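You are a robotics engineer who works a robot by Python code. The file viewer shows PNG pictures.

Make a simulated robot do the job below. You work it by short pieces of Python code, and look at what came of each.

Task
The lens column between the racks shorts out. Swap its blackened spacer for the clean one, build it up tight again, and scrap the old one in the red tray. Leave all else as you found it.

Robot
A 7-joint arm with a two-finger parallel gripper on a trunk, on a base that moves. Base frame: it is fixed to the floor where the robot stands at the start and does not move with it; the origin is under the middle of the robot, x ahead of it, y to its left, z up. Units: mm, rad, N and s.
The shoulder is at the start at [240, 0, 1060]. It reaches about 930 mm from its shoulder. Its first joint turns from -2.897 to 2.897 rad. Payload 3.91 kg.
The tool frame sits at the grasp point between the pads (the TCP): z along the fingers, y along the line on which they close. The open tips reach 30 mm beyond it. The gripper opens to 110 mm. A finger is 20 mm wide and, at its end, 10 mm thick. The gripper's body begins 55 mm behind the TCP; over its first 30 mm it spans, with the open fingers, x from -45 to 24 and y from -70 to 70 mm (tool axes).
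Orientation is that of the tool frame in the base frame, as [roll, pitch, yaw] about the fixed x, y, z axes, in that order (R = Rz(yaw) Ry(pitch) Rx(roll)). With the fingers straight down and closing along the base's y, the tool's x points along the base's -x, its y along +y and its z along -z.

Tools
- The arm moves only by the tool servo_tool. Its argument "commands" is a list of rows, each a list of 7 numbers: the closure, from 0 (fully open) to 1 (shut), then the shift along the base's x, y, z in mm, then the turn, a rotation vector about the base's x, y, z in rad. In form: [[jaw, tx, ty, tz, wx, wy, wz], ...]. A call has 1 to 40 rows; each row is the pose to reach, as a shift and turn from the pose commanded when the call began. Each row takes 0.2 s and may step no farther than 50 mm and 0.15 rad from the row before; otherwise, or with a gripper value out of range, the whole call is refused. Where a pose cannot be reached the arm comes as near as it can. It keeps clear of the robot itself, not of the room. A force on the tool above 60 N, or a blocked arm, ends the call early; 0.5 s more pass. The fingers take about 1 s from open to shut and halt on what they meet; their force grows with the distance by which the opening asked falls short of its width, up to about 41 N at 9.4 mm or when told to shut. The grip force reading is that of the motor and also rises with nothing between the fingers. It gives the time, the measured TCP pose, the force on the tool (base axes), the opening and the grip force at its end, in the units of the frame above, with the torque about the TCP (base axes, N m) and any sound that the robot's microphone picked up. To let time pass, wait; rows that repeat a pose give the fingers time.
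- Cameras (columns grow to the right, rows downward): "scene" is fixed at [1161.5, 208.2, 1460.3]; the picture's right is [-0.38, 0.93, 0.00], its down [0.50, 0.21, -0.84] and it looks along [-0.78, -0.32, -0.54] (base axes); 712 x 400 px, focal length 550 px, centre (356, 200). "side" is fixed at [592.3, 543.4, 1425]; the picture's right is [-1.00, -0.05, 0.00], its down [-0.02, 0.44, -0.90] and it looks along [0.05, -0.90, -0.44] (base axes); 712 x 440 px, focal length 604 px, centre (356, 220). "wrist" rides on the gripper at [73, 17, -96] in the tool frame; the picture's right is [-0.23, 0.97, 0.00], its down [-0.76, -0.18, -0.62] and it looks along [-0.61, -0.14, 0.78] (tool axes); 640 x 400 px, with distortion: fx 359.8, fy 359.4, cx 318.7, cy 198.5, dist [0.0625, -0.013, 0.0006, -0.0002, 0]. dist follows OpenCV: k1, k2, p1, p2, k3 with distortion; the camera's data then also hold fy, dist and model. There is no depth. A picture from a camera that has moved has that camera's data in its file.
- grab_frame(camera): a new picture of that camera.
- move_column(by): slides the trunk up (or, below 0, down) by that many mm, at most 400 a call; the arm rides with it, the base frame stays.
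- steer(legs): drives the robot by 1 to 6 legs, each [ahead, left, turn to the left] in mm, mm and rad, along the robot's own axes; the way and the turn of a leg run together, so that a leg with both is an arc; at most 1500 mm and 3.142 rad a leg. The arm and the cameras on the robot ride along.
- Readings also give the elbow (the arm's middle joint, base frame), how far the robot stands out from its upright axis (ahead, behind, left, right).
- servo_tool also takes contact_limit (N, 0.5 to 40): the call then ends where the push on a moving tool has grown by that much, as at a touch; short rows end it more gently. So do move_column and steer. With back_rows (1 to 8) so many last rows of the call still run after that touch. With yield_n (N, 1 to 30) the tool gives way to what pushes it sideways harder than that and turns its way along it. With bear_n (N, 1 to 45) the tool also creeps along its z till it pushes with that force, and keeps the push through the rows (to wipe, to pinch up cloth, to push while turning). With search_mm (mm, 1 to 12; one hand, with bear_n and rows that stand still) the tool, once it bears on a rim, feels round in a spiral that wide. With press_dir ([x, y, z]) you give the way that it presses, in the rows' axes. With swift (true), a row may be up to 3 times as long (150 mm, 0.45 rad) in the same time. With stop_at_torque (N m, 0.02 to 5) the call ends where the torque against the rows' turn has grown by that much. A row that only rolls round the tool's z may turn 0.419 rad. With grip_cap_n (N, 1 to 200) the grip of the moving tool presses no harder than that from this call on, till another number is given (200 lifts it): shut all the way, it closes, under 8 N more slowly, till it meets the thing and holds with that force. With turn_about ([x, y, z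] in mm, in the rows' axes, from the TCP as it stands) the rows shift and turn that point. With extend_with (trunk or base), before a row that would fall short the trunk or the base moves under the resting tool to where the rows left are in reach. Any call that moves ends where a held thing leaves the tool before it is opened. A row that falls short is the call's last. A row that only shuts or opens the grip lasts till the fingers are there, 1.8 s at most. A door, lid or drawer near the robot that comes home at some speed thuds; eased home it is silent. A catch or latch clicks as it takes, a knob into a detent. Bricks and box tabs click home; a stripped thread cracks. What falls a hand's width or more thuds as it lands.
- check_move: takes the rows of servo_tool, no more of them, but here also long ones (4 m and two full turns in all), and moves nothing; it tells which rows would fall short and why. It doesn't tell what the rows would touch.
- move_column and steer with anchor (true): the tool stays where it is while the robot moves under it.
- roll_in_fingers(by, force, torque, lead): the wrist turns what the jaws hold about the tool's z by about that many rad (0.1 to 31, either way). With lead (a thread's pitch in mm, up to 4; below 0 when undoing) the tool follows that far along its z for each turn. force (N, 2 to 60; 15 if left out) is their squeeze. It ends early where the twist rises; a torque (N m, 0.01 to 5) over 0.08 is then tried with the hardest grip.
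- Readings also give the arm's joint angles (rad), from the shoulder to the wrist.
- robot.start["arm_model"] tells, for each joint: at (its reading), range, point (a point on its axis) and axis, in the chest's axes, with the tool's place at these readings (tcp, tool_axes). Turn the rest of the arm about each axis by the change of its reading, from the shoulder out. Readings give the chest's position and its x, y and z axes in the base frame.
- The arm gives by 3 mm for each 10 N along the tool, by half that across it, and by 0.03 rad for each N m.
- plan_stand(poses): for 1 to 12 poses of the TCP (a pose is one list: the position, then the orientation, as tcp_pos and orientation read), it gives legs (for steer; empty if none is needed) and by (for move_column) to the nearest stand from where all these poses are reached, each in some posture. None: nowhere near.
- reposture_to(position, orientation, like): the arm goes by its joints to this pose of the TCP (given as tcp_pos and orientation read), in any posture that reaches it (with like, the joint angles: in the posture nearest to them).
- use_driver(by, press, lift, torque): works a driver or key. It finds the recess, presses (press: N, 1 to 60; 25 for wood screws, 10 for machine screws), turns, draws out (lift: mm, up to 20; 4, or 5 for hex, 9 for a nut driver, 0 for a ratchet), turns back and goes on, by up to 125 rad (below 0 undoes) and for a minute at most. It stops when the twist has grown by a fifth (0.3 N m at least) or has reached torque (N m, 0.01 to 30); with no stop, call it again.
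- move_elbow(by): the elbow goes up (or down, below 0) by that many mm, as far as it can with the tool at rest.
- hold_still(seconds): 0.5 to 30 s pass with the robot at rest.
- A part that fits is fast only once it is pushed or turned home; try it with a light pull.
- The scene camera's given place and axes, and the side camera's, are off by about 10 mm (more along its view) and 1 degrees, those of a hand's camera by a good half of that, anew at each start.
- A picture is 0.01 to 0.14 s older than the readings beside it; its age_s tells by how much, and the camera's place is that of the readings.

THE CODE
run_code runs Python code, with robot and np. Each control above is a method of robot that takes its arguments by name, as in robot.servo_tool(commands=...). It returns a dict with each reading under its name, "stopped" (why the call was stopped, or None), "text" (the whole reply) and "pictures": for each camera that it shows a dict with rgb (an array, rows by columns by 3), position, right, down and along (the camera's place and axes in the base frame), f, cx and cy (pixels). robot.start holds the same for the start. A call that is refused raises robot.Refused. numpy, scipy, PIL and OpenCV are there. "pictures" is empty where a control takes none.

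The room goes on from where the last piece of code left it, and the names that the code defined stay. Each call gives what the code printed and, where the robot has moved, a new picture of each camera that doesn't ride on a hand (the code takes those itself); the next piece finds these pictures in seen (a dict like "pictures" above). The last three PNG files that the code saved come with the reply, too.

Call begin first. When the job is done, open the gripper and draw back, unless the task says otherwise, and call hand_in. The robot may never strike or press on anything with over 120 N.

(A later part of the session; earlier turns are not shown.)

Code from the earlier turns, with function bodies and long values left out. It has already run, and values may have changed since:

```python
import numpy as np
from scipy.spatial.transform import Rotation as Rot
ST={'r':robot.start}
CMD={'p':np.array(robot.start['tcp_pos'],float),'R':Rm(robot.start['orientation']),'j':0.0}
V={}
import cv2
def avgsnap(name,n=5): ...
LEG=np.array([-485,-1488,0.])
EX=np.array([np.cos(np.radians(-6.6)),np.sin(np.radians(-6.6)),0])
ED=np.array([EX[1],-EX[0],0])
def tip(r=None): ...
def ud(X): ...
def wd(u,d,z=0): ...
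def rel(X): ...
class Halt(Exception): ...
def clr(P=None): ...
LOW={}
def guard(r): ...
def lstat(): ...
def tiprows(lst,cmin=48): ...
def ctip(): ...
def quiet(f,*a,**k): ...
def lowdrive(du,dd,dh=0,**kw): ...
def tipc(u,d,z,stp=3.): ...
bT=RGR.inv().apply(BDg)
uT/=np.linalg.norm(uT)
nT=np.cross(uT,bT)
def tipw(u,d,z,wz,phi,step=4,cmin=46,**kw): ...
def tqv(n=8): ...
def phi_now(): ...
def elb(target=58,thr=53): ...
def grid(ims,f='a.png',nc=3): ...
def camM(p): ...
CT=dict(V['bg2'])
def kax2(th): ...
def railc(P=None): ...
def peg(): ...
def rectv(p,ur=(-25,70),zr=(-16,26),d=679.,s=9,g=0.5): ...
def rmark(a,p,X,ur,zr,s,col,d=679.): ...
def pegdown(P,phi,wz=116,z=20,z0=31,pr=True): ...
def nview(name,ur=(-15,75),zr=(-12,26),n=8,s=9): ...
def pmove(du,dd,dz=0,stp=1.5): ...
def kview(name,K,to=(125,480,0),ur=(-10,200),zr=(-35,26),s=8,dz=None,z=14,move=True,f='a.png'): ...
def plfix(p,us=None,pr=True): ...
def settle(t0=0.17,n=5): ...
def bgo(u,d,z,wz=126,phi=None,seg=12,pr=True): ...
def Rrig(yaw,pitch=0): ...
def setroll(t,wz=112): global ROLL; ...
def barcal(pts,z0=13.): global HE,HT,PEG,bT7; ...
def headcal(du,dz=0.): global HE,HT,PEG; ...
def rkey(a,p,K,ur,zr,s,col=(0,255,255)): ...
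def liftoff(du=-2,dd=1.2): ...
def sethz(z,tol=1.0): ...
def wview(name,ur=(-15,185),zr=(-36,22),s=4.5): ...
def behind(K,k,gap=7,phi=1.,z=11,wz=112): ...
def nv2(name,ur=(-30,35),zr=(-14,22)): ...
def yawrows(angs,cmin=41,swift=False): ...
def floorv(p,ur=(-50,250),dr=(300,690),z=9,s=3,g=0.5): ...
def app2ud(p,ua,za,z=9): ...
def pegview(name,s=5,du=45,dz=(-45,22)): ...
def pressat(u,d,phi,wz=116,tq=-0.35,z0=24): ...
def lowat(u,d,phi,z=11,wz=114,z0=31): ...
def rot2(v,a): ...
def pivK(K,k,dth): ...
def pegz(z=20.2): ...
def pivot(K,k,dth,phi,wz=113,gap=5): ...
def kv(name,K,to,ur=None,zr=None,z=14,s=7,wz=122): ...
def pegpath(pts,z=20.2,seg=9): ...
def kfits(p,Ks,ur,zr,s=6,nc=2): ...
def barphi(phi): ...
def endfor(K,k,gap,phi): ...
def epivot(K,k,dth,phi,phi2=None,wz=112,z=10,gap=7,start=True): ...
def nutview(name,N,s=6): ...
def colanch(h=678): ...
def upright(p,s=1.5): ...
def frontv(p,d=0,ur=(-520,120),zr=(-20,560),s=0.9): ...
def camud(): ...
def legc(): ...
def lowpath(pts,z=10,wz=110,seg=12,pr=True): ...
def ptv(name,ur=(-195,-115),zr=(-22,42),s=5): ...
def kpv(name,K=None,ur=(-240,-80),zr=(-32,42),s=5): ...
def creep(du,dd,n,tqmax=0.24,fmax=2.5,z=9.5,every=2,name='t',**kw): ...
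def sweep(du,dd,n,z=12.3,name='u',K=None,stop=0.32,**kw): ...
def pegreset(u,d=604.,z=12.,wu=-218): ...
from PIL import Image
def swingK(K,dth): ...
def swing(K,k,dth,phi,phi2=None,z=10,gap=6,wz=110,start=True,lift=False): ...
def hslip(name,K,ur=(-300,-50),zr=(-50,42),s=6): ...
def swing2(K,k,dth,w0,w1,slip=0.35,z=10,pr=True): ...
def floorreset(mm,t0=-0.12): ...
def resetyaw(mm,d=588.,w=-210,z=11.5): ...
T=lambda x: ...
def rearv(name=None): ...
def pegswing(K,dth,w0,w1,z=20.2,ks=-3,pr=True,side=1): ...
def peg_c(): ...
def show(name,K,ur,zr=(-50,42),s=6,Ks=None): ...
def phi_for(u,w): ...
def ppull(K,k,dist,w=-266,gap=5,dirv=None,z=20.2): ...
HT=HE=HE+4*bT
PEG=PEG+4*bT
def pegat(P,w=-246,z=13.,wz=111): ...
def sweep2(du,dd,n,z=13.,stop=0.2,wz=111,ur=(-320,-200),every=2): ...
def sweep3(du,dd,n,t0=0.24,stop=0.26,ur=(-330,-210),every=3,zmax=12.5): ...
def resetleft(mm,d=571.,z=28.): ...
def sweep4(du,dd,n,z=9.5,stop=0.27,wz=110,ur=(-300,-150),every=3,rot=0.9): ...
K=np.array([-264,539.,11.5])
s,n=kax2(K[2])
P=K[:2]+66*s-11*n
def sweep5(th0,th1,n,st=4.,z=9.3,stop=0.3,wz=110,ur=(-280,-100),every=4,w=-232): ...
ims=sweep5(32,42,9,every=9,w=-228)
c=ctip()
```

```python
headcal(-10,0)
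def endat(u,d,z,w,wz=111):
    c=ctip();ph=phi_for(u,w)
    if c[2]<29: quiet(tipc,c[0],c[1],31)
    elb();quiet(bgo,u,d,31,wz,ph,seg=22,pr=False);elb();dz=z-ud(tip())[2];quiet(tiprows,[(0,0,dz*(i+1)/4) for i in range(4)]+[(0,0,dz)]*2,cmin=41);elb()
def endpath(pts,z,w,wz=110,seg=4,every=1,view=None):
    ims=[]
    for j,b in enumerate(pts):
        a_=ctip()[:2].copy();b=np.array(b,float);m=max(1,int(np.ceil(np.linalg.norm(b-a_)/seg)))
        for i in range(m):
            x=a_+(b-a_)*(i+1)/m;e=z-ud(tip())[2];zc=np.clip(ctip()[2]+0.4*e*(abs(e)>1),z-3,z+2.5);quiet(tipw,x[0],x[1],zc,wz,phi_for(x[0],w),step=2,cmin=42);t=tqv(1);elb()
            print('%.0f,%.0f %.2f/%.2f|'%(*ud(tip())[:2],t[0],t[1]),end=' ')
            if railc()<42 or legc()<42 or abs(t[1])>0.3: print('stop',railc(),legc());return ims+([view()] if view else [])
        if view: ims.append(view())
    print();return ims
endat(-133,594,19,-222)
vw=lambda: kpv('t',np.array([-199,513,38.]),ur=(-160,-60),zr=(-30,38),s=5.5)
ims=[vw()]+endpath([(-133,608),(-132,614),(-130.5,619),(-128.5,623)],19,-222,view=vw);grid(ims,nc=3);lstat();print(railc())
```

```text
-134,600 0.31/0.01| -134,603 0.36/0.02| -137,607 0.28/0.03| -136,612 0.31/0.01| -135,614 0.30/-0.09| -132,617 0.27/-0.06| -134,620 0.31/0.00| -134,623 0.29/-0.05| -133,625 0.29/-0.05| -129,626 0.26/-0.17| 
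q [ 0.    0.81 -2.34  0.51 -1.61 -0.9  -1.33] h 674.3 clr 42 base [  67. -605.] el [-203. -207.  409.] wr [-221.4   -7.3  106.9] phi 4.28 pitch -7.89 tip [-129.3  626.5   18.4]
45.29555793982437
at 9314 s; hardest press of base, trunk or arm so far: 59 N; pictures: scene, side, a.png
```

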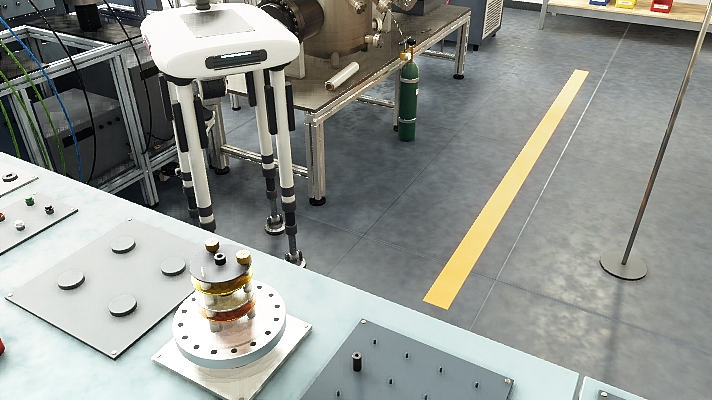

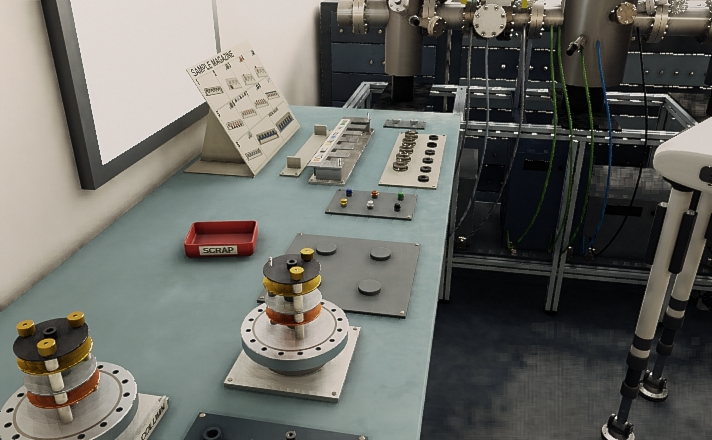

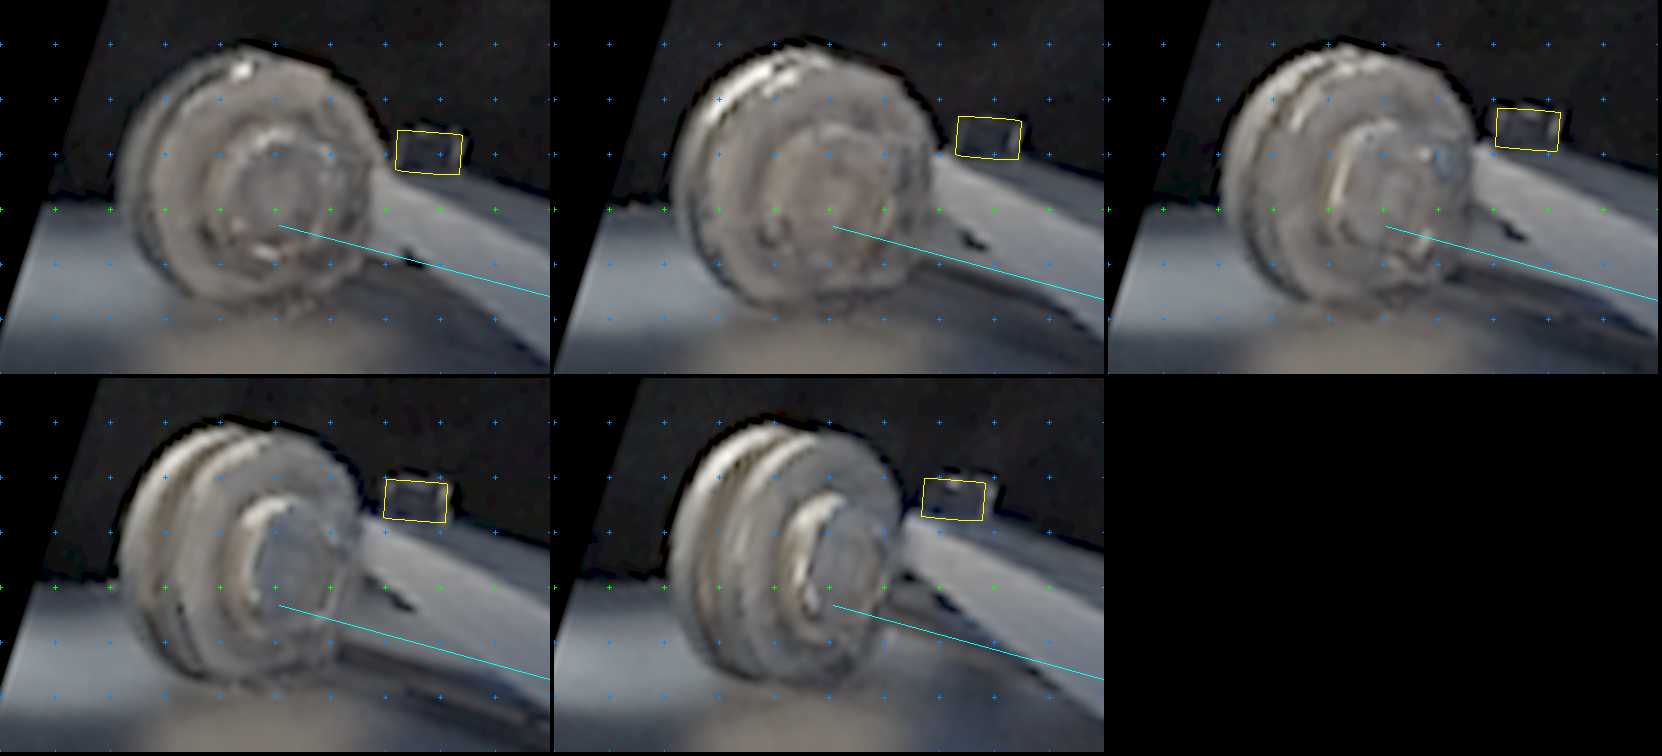

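```python
elb();vw=lambda: kpv('t',None,ur=(-150,-40),zr=(-38,38),s=5.)
ims=endpath([(-125.5,623.5),(-122,623),(-118,622),(-112,620),(-104,614),(-96,604)],19,-220,view=vw);grid(ims,nc=3);lstat();print(railc(),legc(),ud(V['t']['position']))
```

```text
-128,627 0.27/-0.16| -120,626 0.29/0.01| -122,626 0.30/-0.03| -118,626 0.32/-0.04| -118,624 0.29/0.04| -114,623 0.29/-0.02| -112,621 0.29/-0.10| -108,619 0.28/-0.13| -106,618 0.30/0.03| -106,614 0.33/-0.02| -101,612 0.28/-0.02| -100,610 0.33/0.00| -99,607 0.20/-0.16| 
q [ 0.06  0.88 -2.48  0.68 -1.51 -0.95 -1.41] h 670.9 clr 52 base [  67. -605.] el [-227. -204.  421.] wr [-219.   -21.8  108.3] phi 6.85 pitch -7.88 tip [-98.5 607.2  19.9]
53.9687129138612 70.07932655849358 [-121.3859752    63.67373889  120.3       ]
at 9341 s; hardest press of base, trunk or arm so far: 59 N; pictures: scene, side, a.png
```

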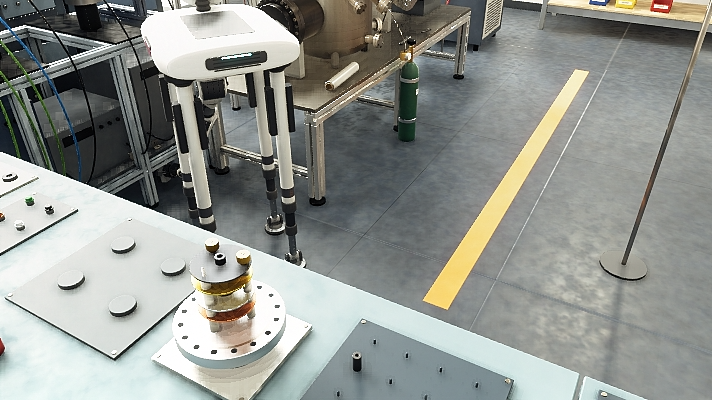

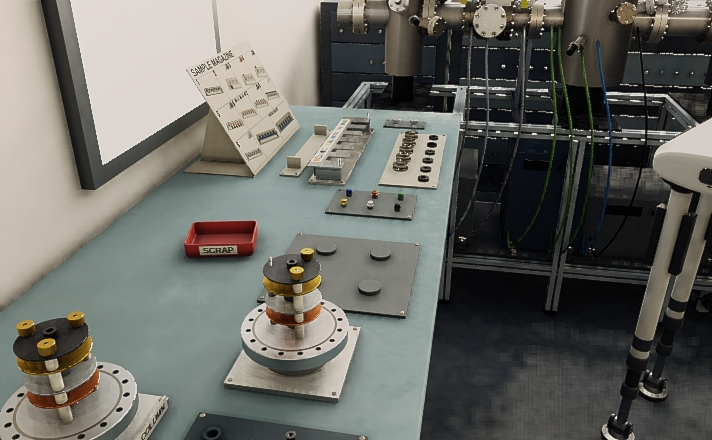

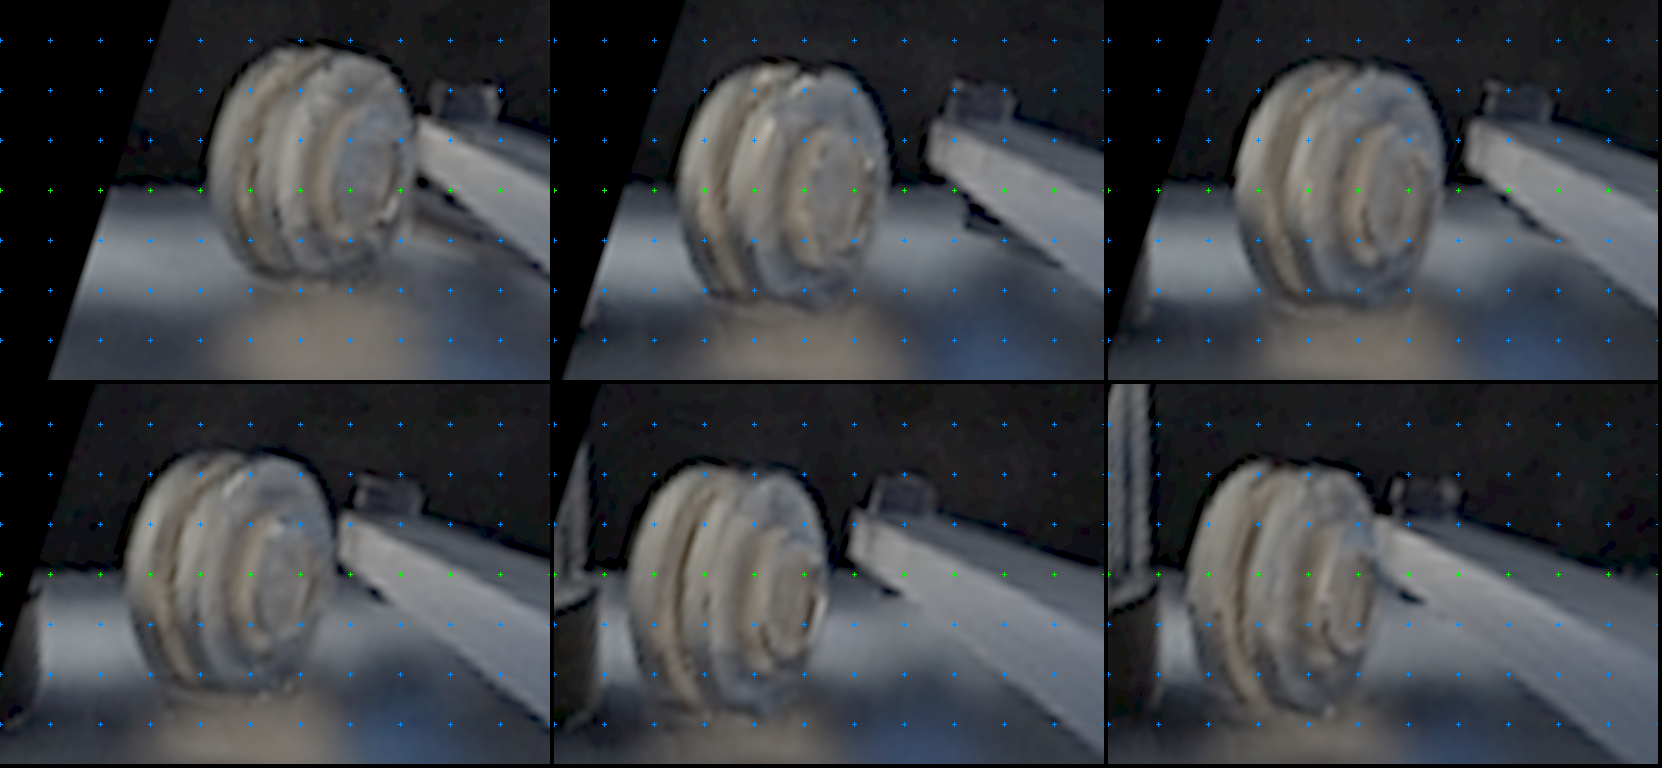

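```python
def rawv(name='t',box=(170,0,470,230),k=2):
    V[name]=p=avgsnap(name,3);x0,y0,x1,y1=box;im=np.clip(255*(p['rgb']/255.)**0.55,0,255).astype('uint8')[y0:y1,x0:x1];return np.array(Image.fromarray(im).resize(((x1-x0)*k,(y1-y0)*k),Image.BICUBIC).rotate(90,expand=True))
def planev(name,dpl,ur,zr=(-12,48),s=5):
    V[name]=p=plfix(avgsnap(name,4),pr=False);return rectv(p,ur,zr,d=float(dpl),s=s)
ims=[]
for E,dp in [((-80,572),530),((-62,540),490),((-44,510),450)]:
    endpath([E],13,-232,wz=112,seg=9);ims.append(planev('t',dp,(E[0]-45,E[0]+75)))
grid(ims,nc=3); lstat(); print(railc(), legc(), ud(V['t']['position']))
```

```text
-93,599 0.31/-0.01| -89,591 0.31/-0.15| -87,583 0.31/-0.04| -81,574 0.32/0.00| 
-78,569 0.30/0.02| -73,562 0.30/0.02| -70,556 0.28/-0.03| -70,550 0.29/0.00| -65,543 0.31/-0.01| 
-61,535 0.29/0.02| -55,528 0.32/-0.01| -49,520 0.30/0.06| -48,513 0.31/0.00| 
q [ 0.39  0.91 -2.5   1.03 -1.77 -0.9  -1.56] h 669.3 clr 53 base [  67. -605.] el [-295. -263.  426.] wr [-229.3  -99.5  111.5] phi 12.54 pitch -8.99 tip [-47.5 512.7  10.7]
118.94357088341889 74.67881386078793 [-122.06668457  -23.12324628  122.1       ]
at 9373 s; hardest press of base, trunk or arm so far: 59 N; pictures: scene, side, a.png
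```

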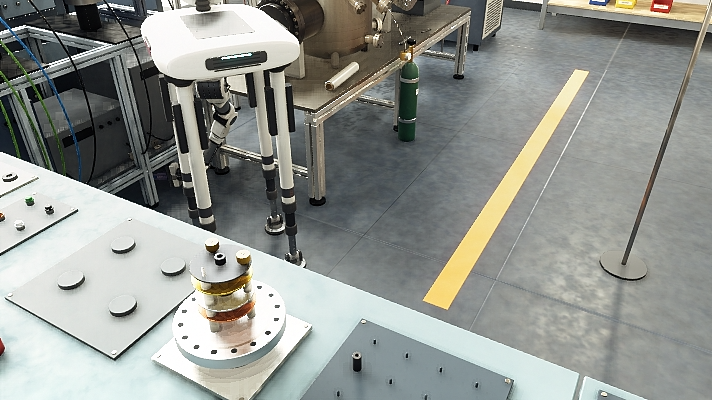

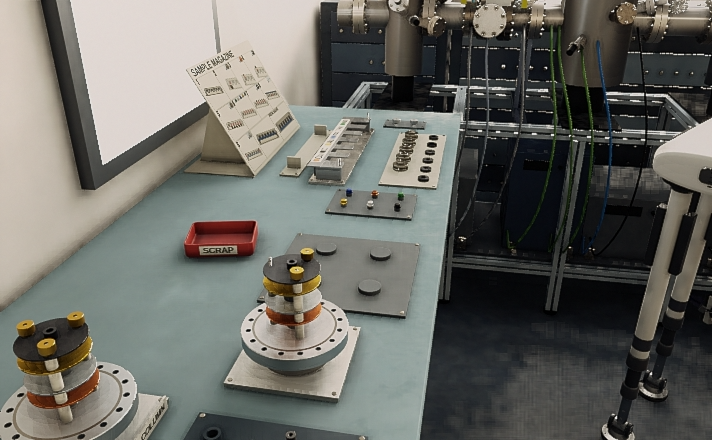

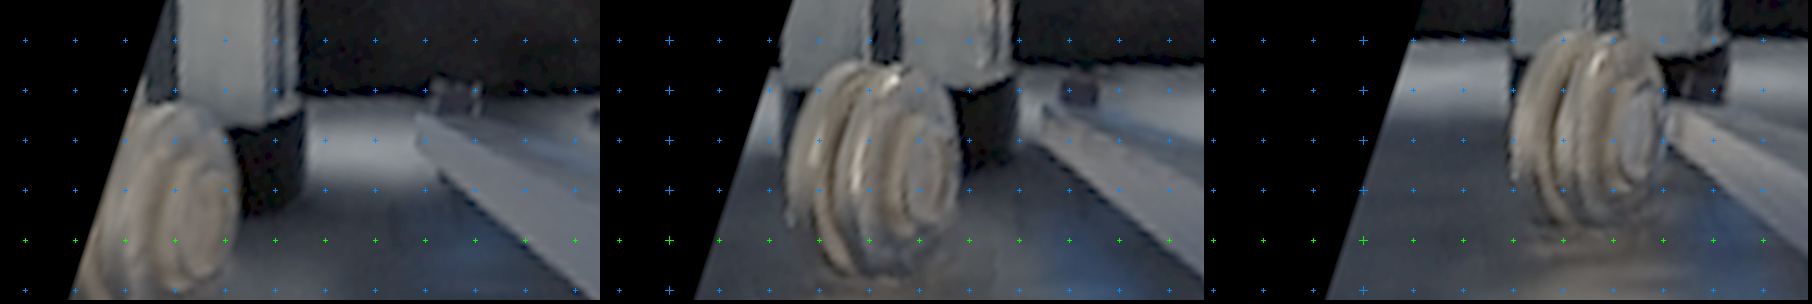

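```python
headcal(-12,0)
def nudge(du,dd,step,w,z=13,wz=112):
    c=ctip();quiet(tipw,c[0]+du,c[1]+dd,z,wz,phi_for(c[0]+du,w),step=step,cmin=42);print(tqv(2));elb();robot.hold_still(seconds=3)
nudge(30,-8,6,-236)
V['t']=p=plfix(avgsnap('t',4),pr=False)
grid([floorv(p,(-160,160),(150,560),z=0,s=2),rawv()],nc=2);lstat();print(ud(p['position']))
```

```text
[0.284 0.    0.244]
q [ 0.38  0.91 -2.5   1.   -1.86 -0.91 -1.49] h 669.3 clr 53 base [  67. -605.] el [-293. -260.  427.] wr [-235.9  -95.2  110.1] phi 16.37 pitch -8.55 tip [-25.3 507.5  13. ]
[-124.19217944  -26.70266963  120.2       ]
at 9380 s; hardest press of base, trunk or arm so far: 59 N; pictures: scene, side, a.png
```

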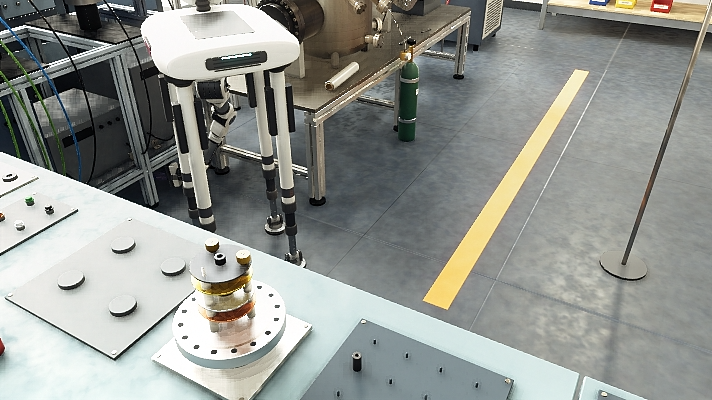

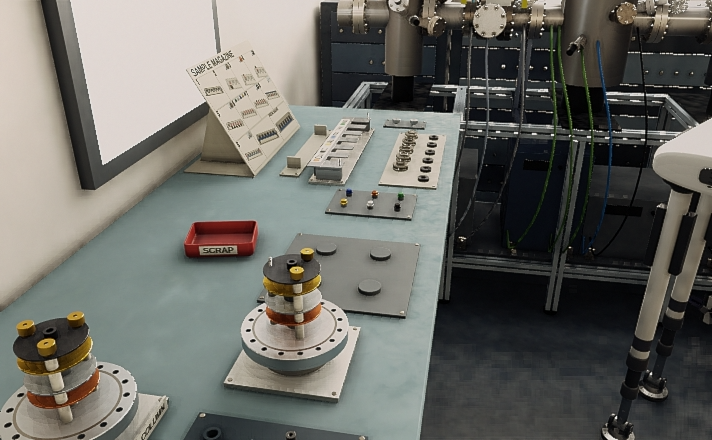

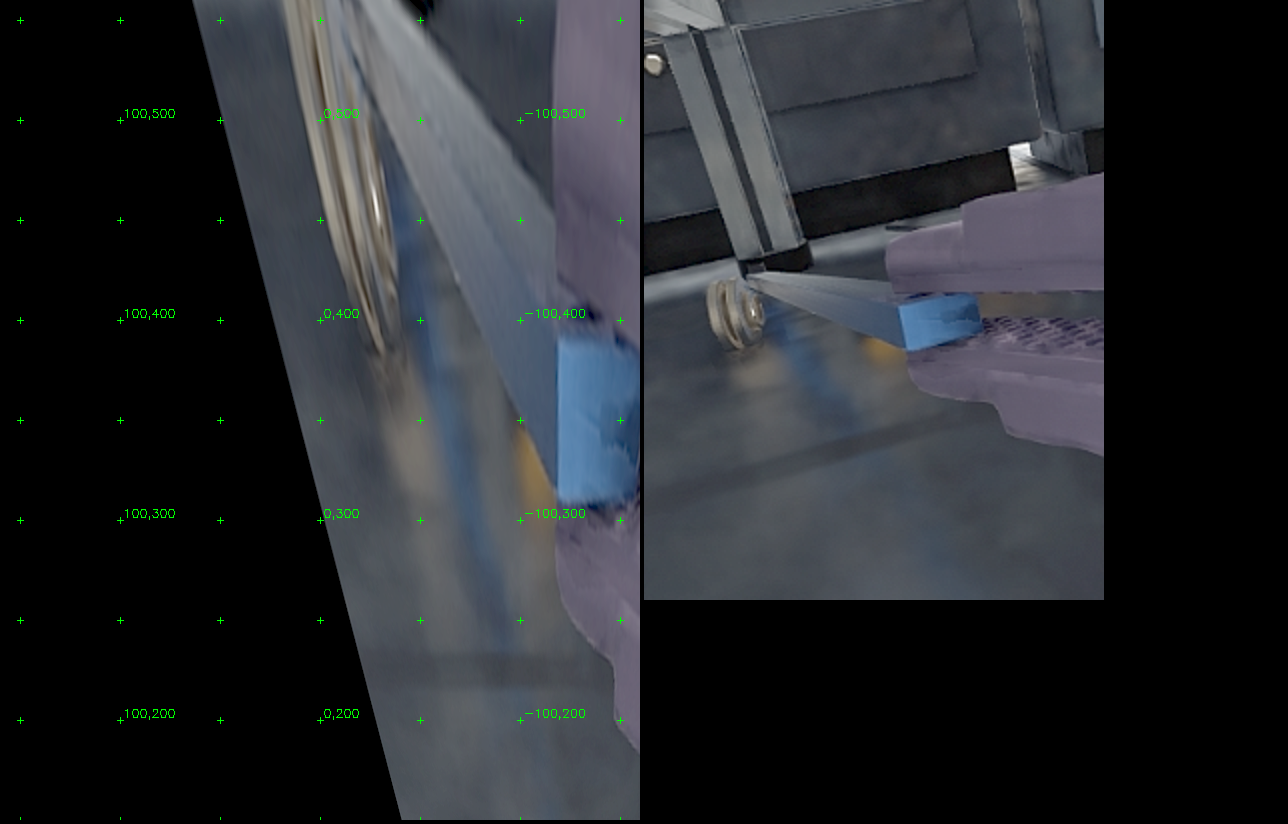

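```python
c=ctip();quiet(tipw,c[0]-32,c[1]+10,26,114,phi_for(c[0]-32,-230),step=6,cmin=42);elb();colanch(678);elb(thr=52);print(clr())
quiet(lowdrive,0,-95,contact_limit=15);elb();lstat()
c=ctip();quiet(tipw,-50,424,11,112,phi_for(-50,-222),step=4,cmin=42);elb();sethz(10.5,1.2);elb()
a0=planev('t',390,(-100,20),s=5)
def kick(steps,dd=0.):
    p0,R0=CMD['p'],CMD['R'];w0=p0-R0.apply([0,0,205]);L_=np.linalg.norm((p0+R0.apply(HT)-w0)[:2]);rows=[]
    for x in list(np.cumsum(steps))+[sum(steps)]*2:
        dR=Rot.from_rotvec([0,0,x/L_]);p_=w0+dR.apply(p0-w0)+ED*dd*x/sum(steps);rows.append([1.0,*map(float,p_-p0),*map(float,dR.as_rotvec())])
    t=robot.check_move(commands=rows)['text']
    if 'every row' not in t: print(t);raise Halt('reach')
    r=robot.servo_tool(commands=rows);ST['r']=r;guard(r);CMD['p']=p_;CMD['R']=dR*R0;LOW['p']=rel(p_);LOW['R']=Rot.from_euler('z',-r['robot x, y, heading'][2])*CMD['R']
    r=robot.hold_still(seconds=4);print([l for l in r['text'].split('\n') if 'sound' in l or 'heard' in l]);lstat()
kick([5,10,16,18],dd=-10)
V['t']=p=plfix(avgsnap('t',4),pr=False)
grid([a0,floorv(p,(-120,160),(0,450),z=0,s=1.5),rawv()],nc=3);print(ud(p['position']))
```

```text
q [ 0.37  0.9  -2.5   0.99 -1.77 -0.94 -1.54] h 677.4 clr 56 base [  67. -605.] el [-289. -260.  431.] wr [-230.8  -98.5  112.1] phi 12.65 pitch -7.48 tip [-59.3 518.2  27.1]
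56.34080800925093
q [ 0.46  0.88 -2.48  1.05 -1.87 -0.9  -1.56] h 676.4 clr 56 base [  67. -710.] el [-299. -377.  426.] wr [-229.9 -207.3  114.9] phi 12.64 pitch -7.68 tip [-58.7 409.2  27.8]
end z 9.5 [ 0.354 -0.01   0.304] peg [-53.8 412.1  11.4]
[]
q [ 0.47  0.85 -2.42  1.02 -2.03 -0.83 -1.48] h 677.1 clr 51 base [  67. -710.] el [-292. -380.  420.] wr [-222.6 -199.4  112.4] phi 17.04 pitch -9.07 tip [ -5.2 399.9   9.8]
[-109.56512168 -132.58557279  123.3       ]
at 9402 s; hardest press of base, trunk or arm so far: 59 N; pictures: scene, side, a.png
```

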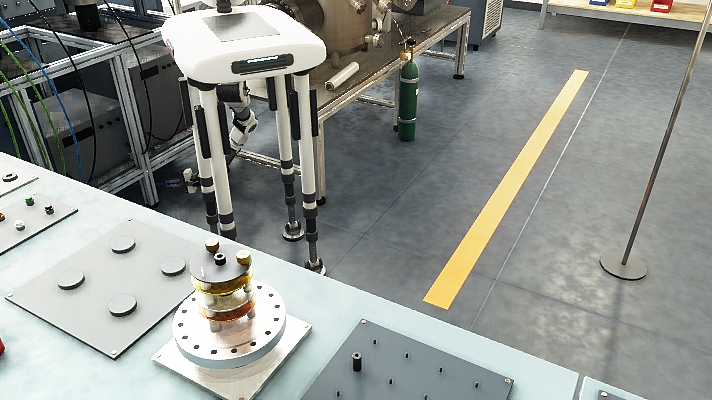

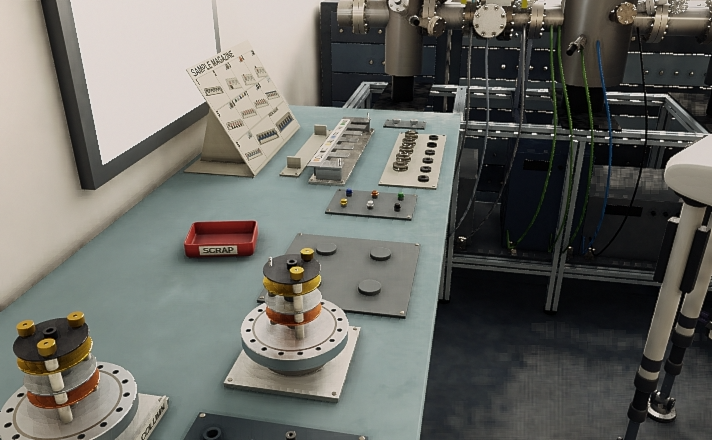

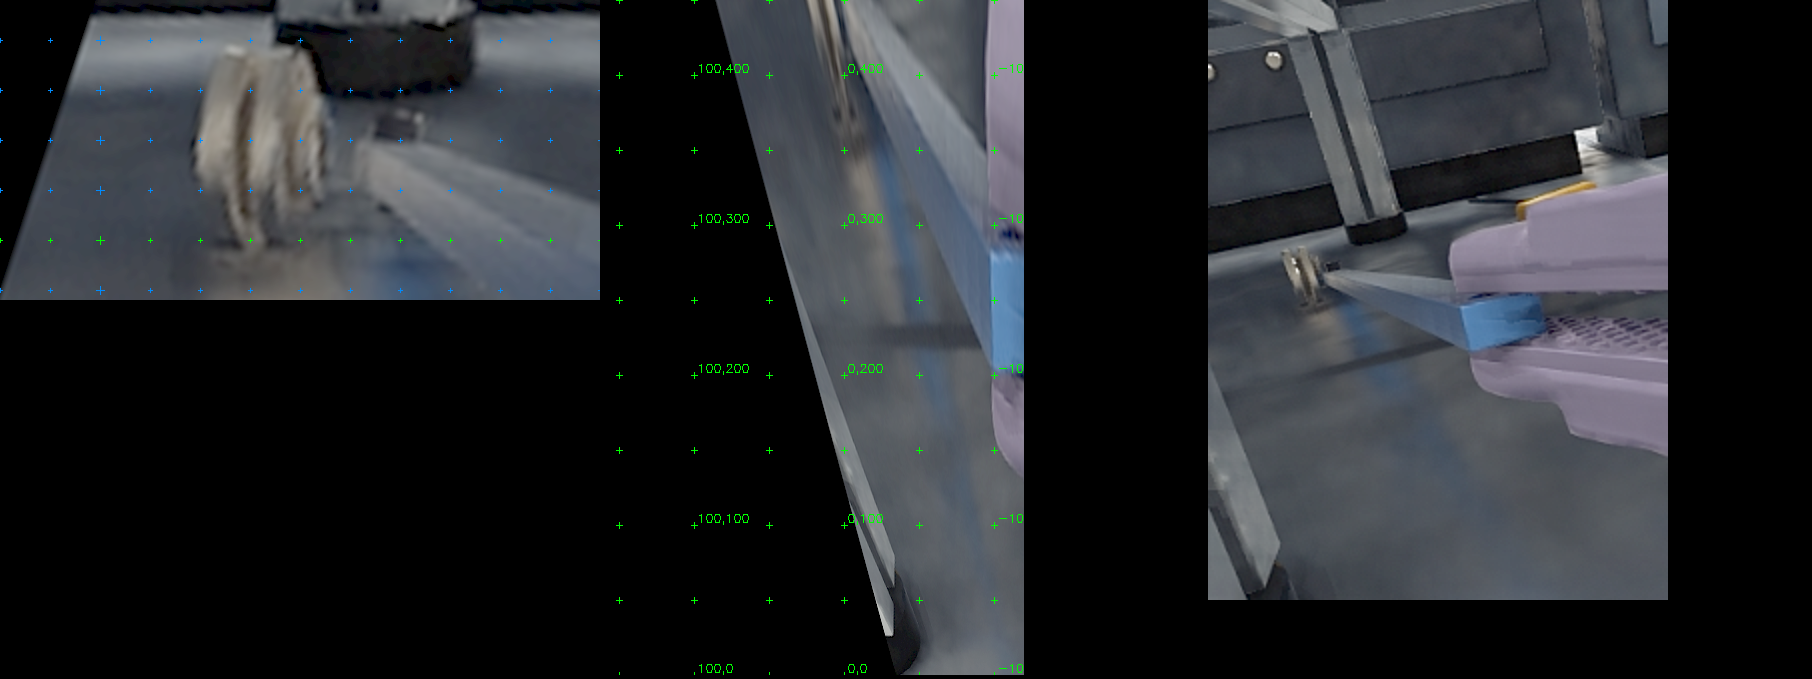

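```python
def pvm(name,dpl,ur,zr=(-12,52),s=7):
    a=planev(name,dpl,ur,zr,s);p=V[name];M=camM(p)@camM(CT).T;T=lambda x:p['position']+M@(x-CT['position']);c=ud(p['position'])
    def px(X):
        x=ud(X);t=(dpl-c[1])/(x[1]-c[1]);q=c+(x-c)*t;return (int((ur[1]-q[0])*s),int((zr[1]-q[2])*s))
    P_=[px(T(PEG+h*uT+5*(np.cos(t)*nT+np.sin(t)*bT))) for t in np.arange(0,6.28,0.4) for h in(4,10)]
    cv2.polylines(a,[cv2.convexHull(np.array(P_,np.int32))],True,(255,255,0),1);V['px']=px;return a
def puckdraw(a,P,psi,px=None):
    px=V['px'];t=np.radians(psi);r=np.array([np.cos(t),-np.sin(t)]);ax=np.array([np.sin(t),np.cos(t)])
    for off,R_,col in((7,20,(0,255,0)),(-7,20,(0,255,255)),(-13,10,(255,0,255))):
        pts=[px(wd(*(np.array(P)+off*ax+R_*np.cos(q)*r),20+R_*np.sin(q))) for q in np.arange(0,6.29,0.2)];cv2.polylines(a,[np.array(pts,np.int32)],True,col,1)
    return a
c=ctip();quiet(tipw,c[0]-14,c[1],11,112,phi_for(c[0]-14,-224),step=4,cmin=42);elb()
a=pvm('t',372,(-55,25));grid([a,puckdraw(a.copy(),(-2,372),100),puckdraw(a.copy(),(-2,372),92),rearv('t')],nc=3);print(ud(V['t']['position']),ud(tip()),phi_now())
```

```text
[-112.17991538 -136.9137195   122.6       ] [-19.32058779 399.60008952  11.57063487] 15.937234883837847
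at 9404 s; hardest press of base, trunk or arm so far: 59 N; pictures: scene, side, a.png
```

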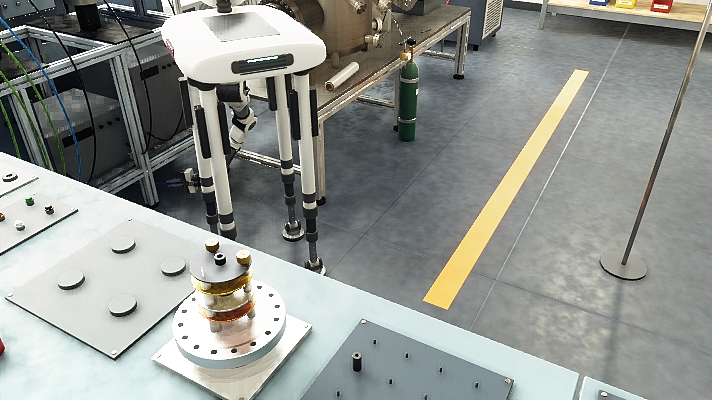

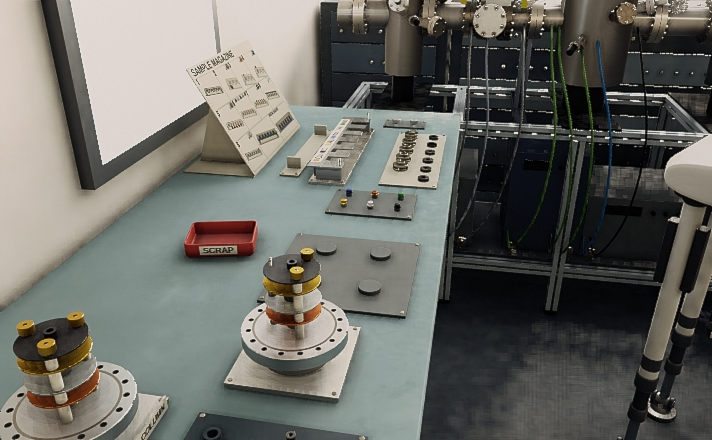

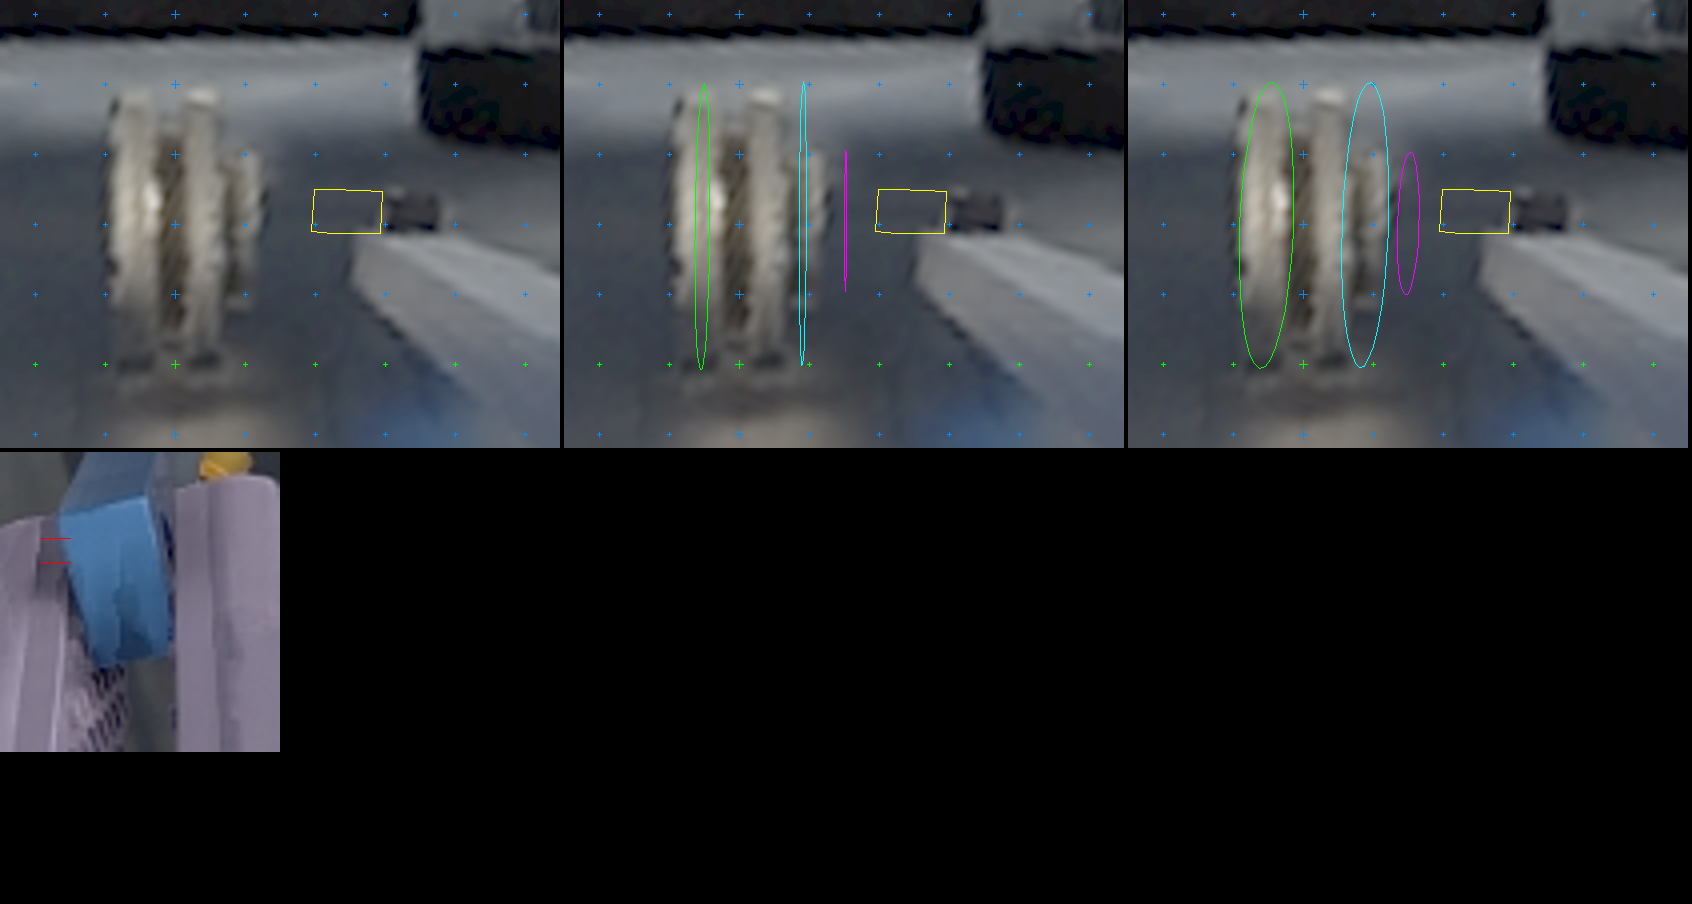

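```python
headcal(-9,0)
def bdir():
    v=CMD['R'].apply(HE-np.array([5,0,18.]));v=np.array([v@EX,v@ED,v[2]]);return np.degrees(np.arctan2(v[0],v[1])),np.degrees(np.arcsin(v[2]/np.linalg.norm(v)))
def bpose(P,over,zc,fb,wz=120,side=0.,step=6):
    """the bar's middle line passes 'side' mm left of P at height zc, its end 'over' mm beyond, direction fb"""
    f=np.radians(fb);b=np.array([np.sin(f),np.cos(f)]);l=np.array([np.cos(f),-np.sin(f)]);E=np.array(P)+over*b+side*l;sl=(wz-zc)/(632-over)*0.97
    quiet(bgo,E[0],E[1],zc-over*sl,wz,phi_now()+fb-bdir()[0],seg=25,pr=False);elb()
print(bdir())
P=np.array([1.5,372.])
bpose(P,35,14,15.5,side=-32);bpose(P,35,60,15.5,side=-32);bpose(P,35,60,15.5,side=22);bpose(P,35,17,15.5,side=22,wz=114);print(bdir(),ud(tip()))
for i in range(6):
    quiet(tiprows,[(-2.4,0.67,0),(-4.8,1.33,0),(-4.8,1.33,0)],cmin=41);print(tqv(1),end=' ');elb()
quiet(tiprows,[(3,-0.8,0),(7,-2,0),(7,-2,0)],cmin=41);elb()
bpose((-18,377),35,62,15.5,side=22);bpose((-18,377),-25,20,15.5,side=-25,wz=118) if False else None
c=ctip();quiet(bgo,c[0]-60,c[1]-15,56,118,phi_now()-3,seg=25,pr=False);elb()
a=pvm('t',377,(-75,25),zr=(-12,72),s=7);grid([a,puckdraw(a.copy(),(-19,377),105),rearv('t')],nc=3);print(ud(V['t']['position']),ud(tip()),phi_now());lstat()
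```

```text
(np.float64(12.712658135393543), np.float64(-9.703259824806949))
(np.float64(15.472342140568294), np.float64(-9.76781618757299)) [ 31.07212956 400.80154074  12.64606296]
[0.279 0.01  0.571] [0.307 0.05  0.515] [ 0.272  0.01  -0.085] [0.316 0.01  0.271] [ 0.284 -0.01  -0.045] [0.284 0.01  0.225] [-133.56208444 -152.05646846  135.3       ] [-49.77557179 390.1252467   55.78460855] 15.72520082160124
q [ 0.58  0.88 -2.46  1.1  -2.06 -0.89 -1.5 ] h 675.9 clr 52 base [  67. -710.] el [-311. -402.  425.] wr [-244.8 -221.9  118.5] phi 15.62 pitch -5.40 tip [-49.8 390.1  55.8]
at 9442 s; hardest press of base, trunk or arm so far: 59 N; pictures: scene, side
```

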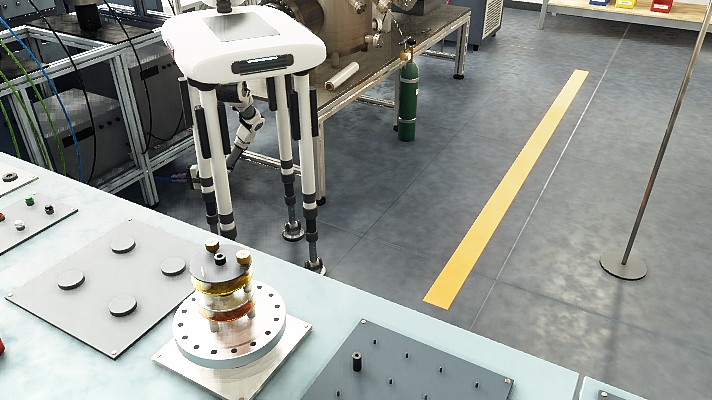

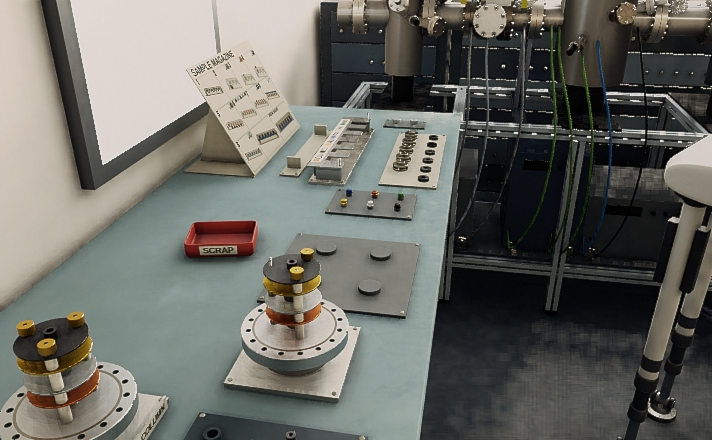

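```python
p=V['t'];grid([puckdraw(a.copy(),(-19,377),105),floorv(p,(-200,100),(0,450),z=0,s=1.3),rawv()],nc=3)
```

```text
at 9442 s; hardest press of base, trunk or arm so far: 59 N; pictures: none, as the robot has not moved
```

View /tmp/a.png

```text
The path /tmp/a.png does not exist. Please provide a valid path.
```

```python
grid([a,rawv()],nc=2,f='a.png');Image.fromarray(floorv(p,(-200,100),(0,450),z=0,s=1.5)).save('b.png')
```

```text
at 9442 s; hardest press of base, trunk or arm so far: 59 N; pictures: a.png, b.png
```

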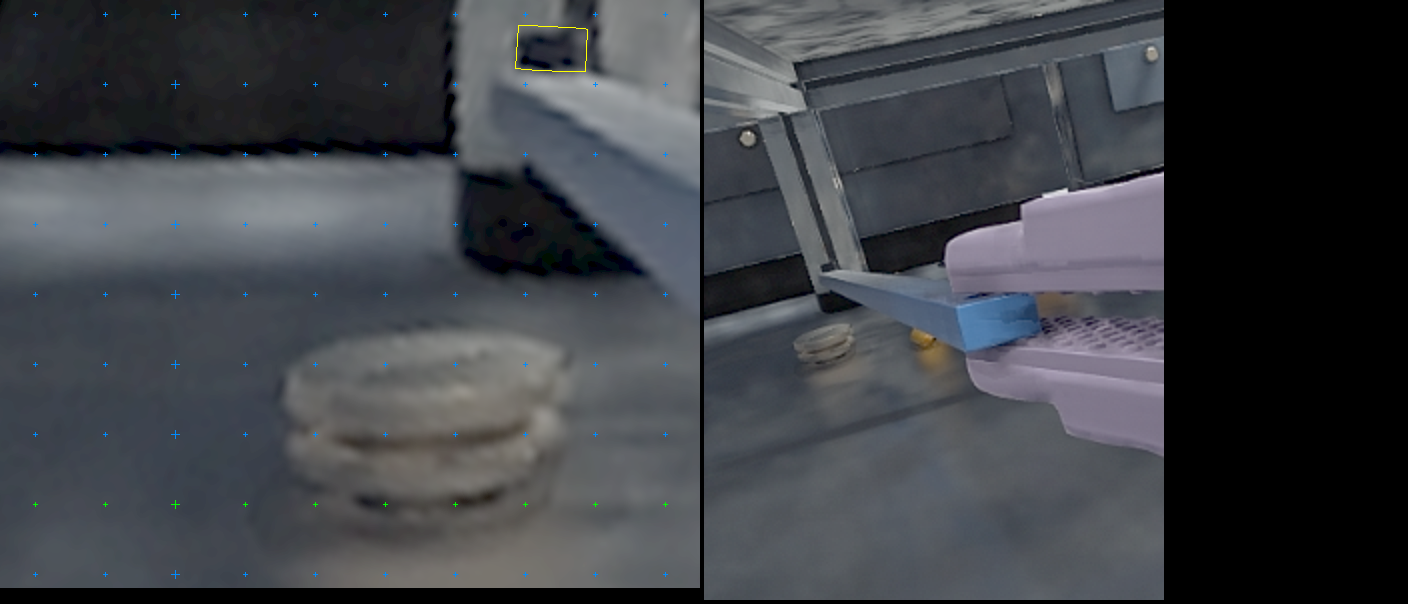

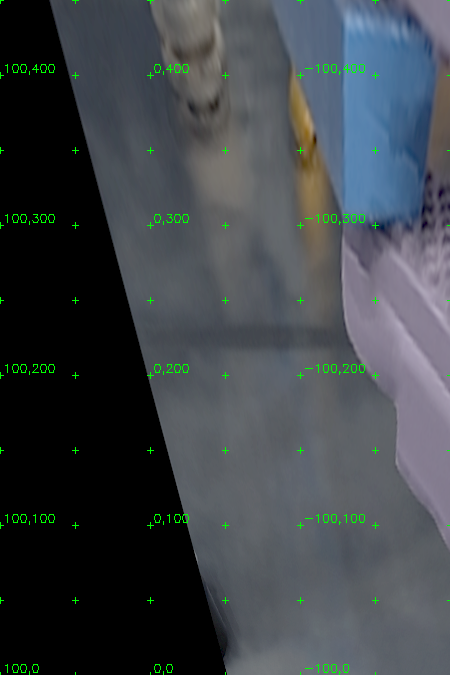

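```python
def bvec():
    f=np.radians(bdir()[0]);return np.array([np.sin(f),np.cos(f)]),np.array([np.cos(f),-np.sin(f)])
def puckmeas(n=2,gap=23.,show=False):
    p=avgsnap('pm',n);M=camM(p)@camM(CT).T;pg=ud(p['position']+M@(PEG-CT['position']));b,l=bvec();C=pg[:2]-gap*b;s=4;dz=pg[2]-24.3
    ur=(C[0]-12,C[0]+55);zr=(-4+dz,30+dz);us=np.arange(ur[1],ur[0],-1/s);zs=np.arange(zr[1],zr[0],-1/s);U,Z=np.meshgrid(us,zs);X=LEG+U[...,None]*EX+C[1]*ED+Z[...,None]*np.array([0,0,1.])
    Y=(X.reshape(-1,3)-p['position'])@camM(p);Kk=np.array([[p['f'],0,p['cx']],[0,p['fy'],p['cy']],[0,0,1]]);uv=cv2.projectPoints(Y,np.zeros(3),np.zeros(3),Kk,np.array(p['dist']))[0].reshape(*U.shape,2).astype(np.float32)
    a=cv2.remap(p['rgb'].astype(np.float32),uv[...,0],uv[...,1],cv2.INTER_LINEAR);ok=(uv[...,1]>1)
    band=(zs-dz>8)&(zs-dz<20);G=a[...,0][band].mean(0);okc=ok[band].all(0);G=cv2.GaussianBlur(G[None],(0,0),2)[0]
    k=8;sc=np.array([(np.log(G[i:i+k].mean()+2)-np.log(G[i-k:i].mean()+2)) if (k<=i<len(G)-k and okc[i-k]) else -9 for i in range(len(G))]);sc[us<C[0]+3]=-9
    i=int(np.argmax(sc));c=ud(p['position']);be=np.arctan2(us[i]-c[0],C[1]-c[1]);e=(us[i]-20/np.cos(be)-C[0])*np.cos(be)
    im=np.clip(255*(a/255.)**0.5,0,255).astype('uint8');cv2.line(im,(i,0),(i,im.shape[0]),(0,255,0),1);cv2.putText(im,'%.1f %.2f'%(e,sc[i]),(3,14),0,0.45,(255,255,0))
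    return e,sc[i],im
P=np.array([-36.,377.]);bpose(P,12+23+7+3,46,13.,side=0,wz=116)
dz=23.2-ud(tip())[2];quiet(tiprows,[(0,0,dz*(i+1)/4) for i in range(4)]+[(0,0,dz)]*2,cmin=41);elb();sethz(22.8,0.9);elb();print(bdir())
e,sc,im=puckmeas(gap=30.);print(e,sc)
grid([pvm('t',377,(-85,15),zr=(-12,52),s=7),im],nc=2);lstat()
```

```text
end z 22.0 [ 0.253 -0.02   0.466] peg [-31.2 409.3  23.9]
(np.float64(12.97378391151565), np.float64(-8.738708339573261))
1.5772465818125148 0.45504093170166016
q [ 0.46  0.85 -2.37  1.   -2.04 -0.82 -1.46] h 676.0 clr 50 base [  67. -710.] el [-290. -377.  418.] wr [-226.6 -185.3  117.9] phi 16.18 pitch -8.34 tip [-26.8 420.9  22.5]
at 9454 s; hardest press of base, trunk or arm so far: 59 N; pictures: scene, side, a.png
```

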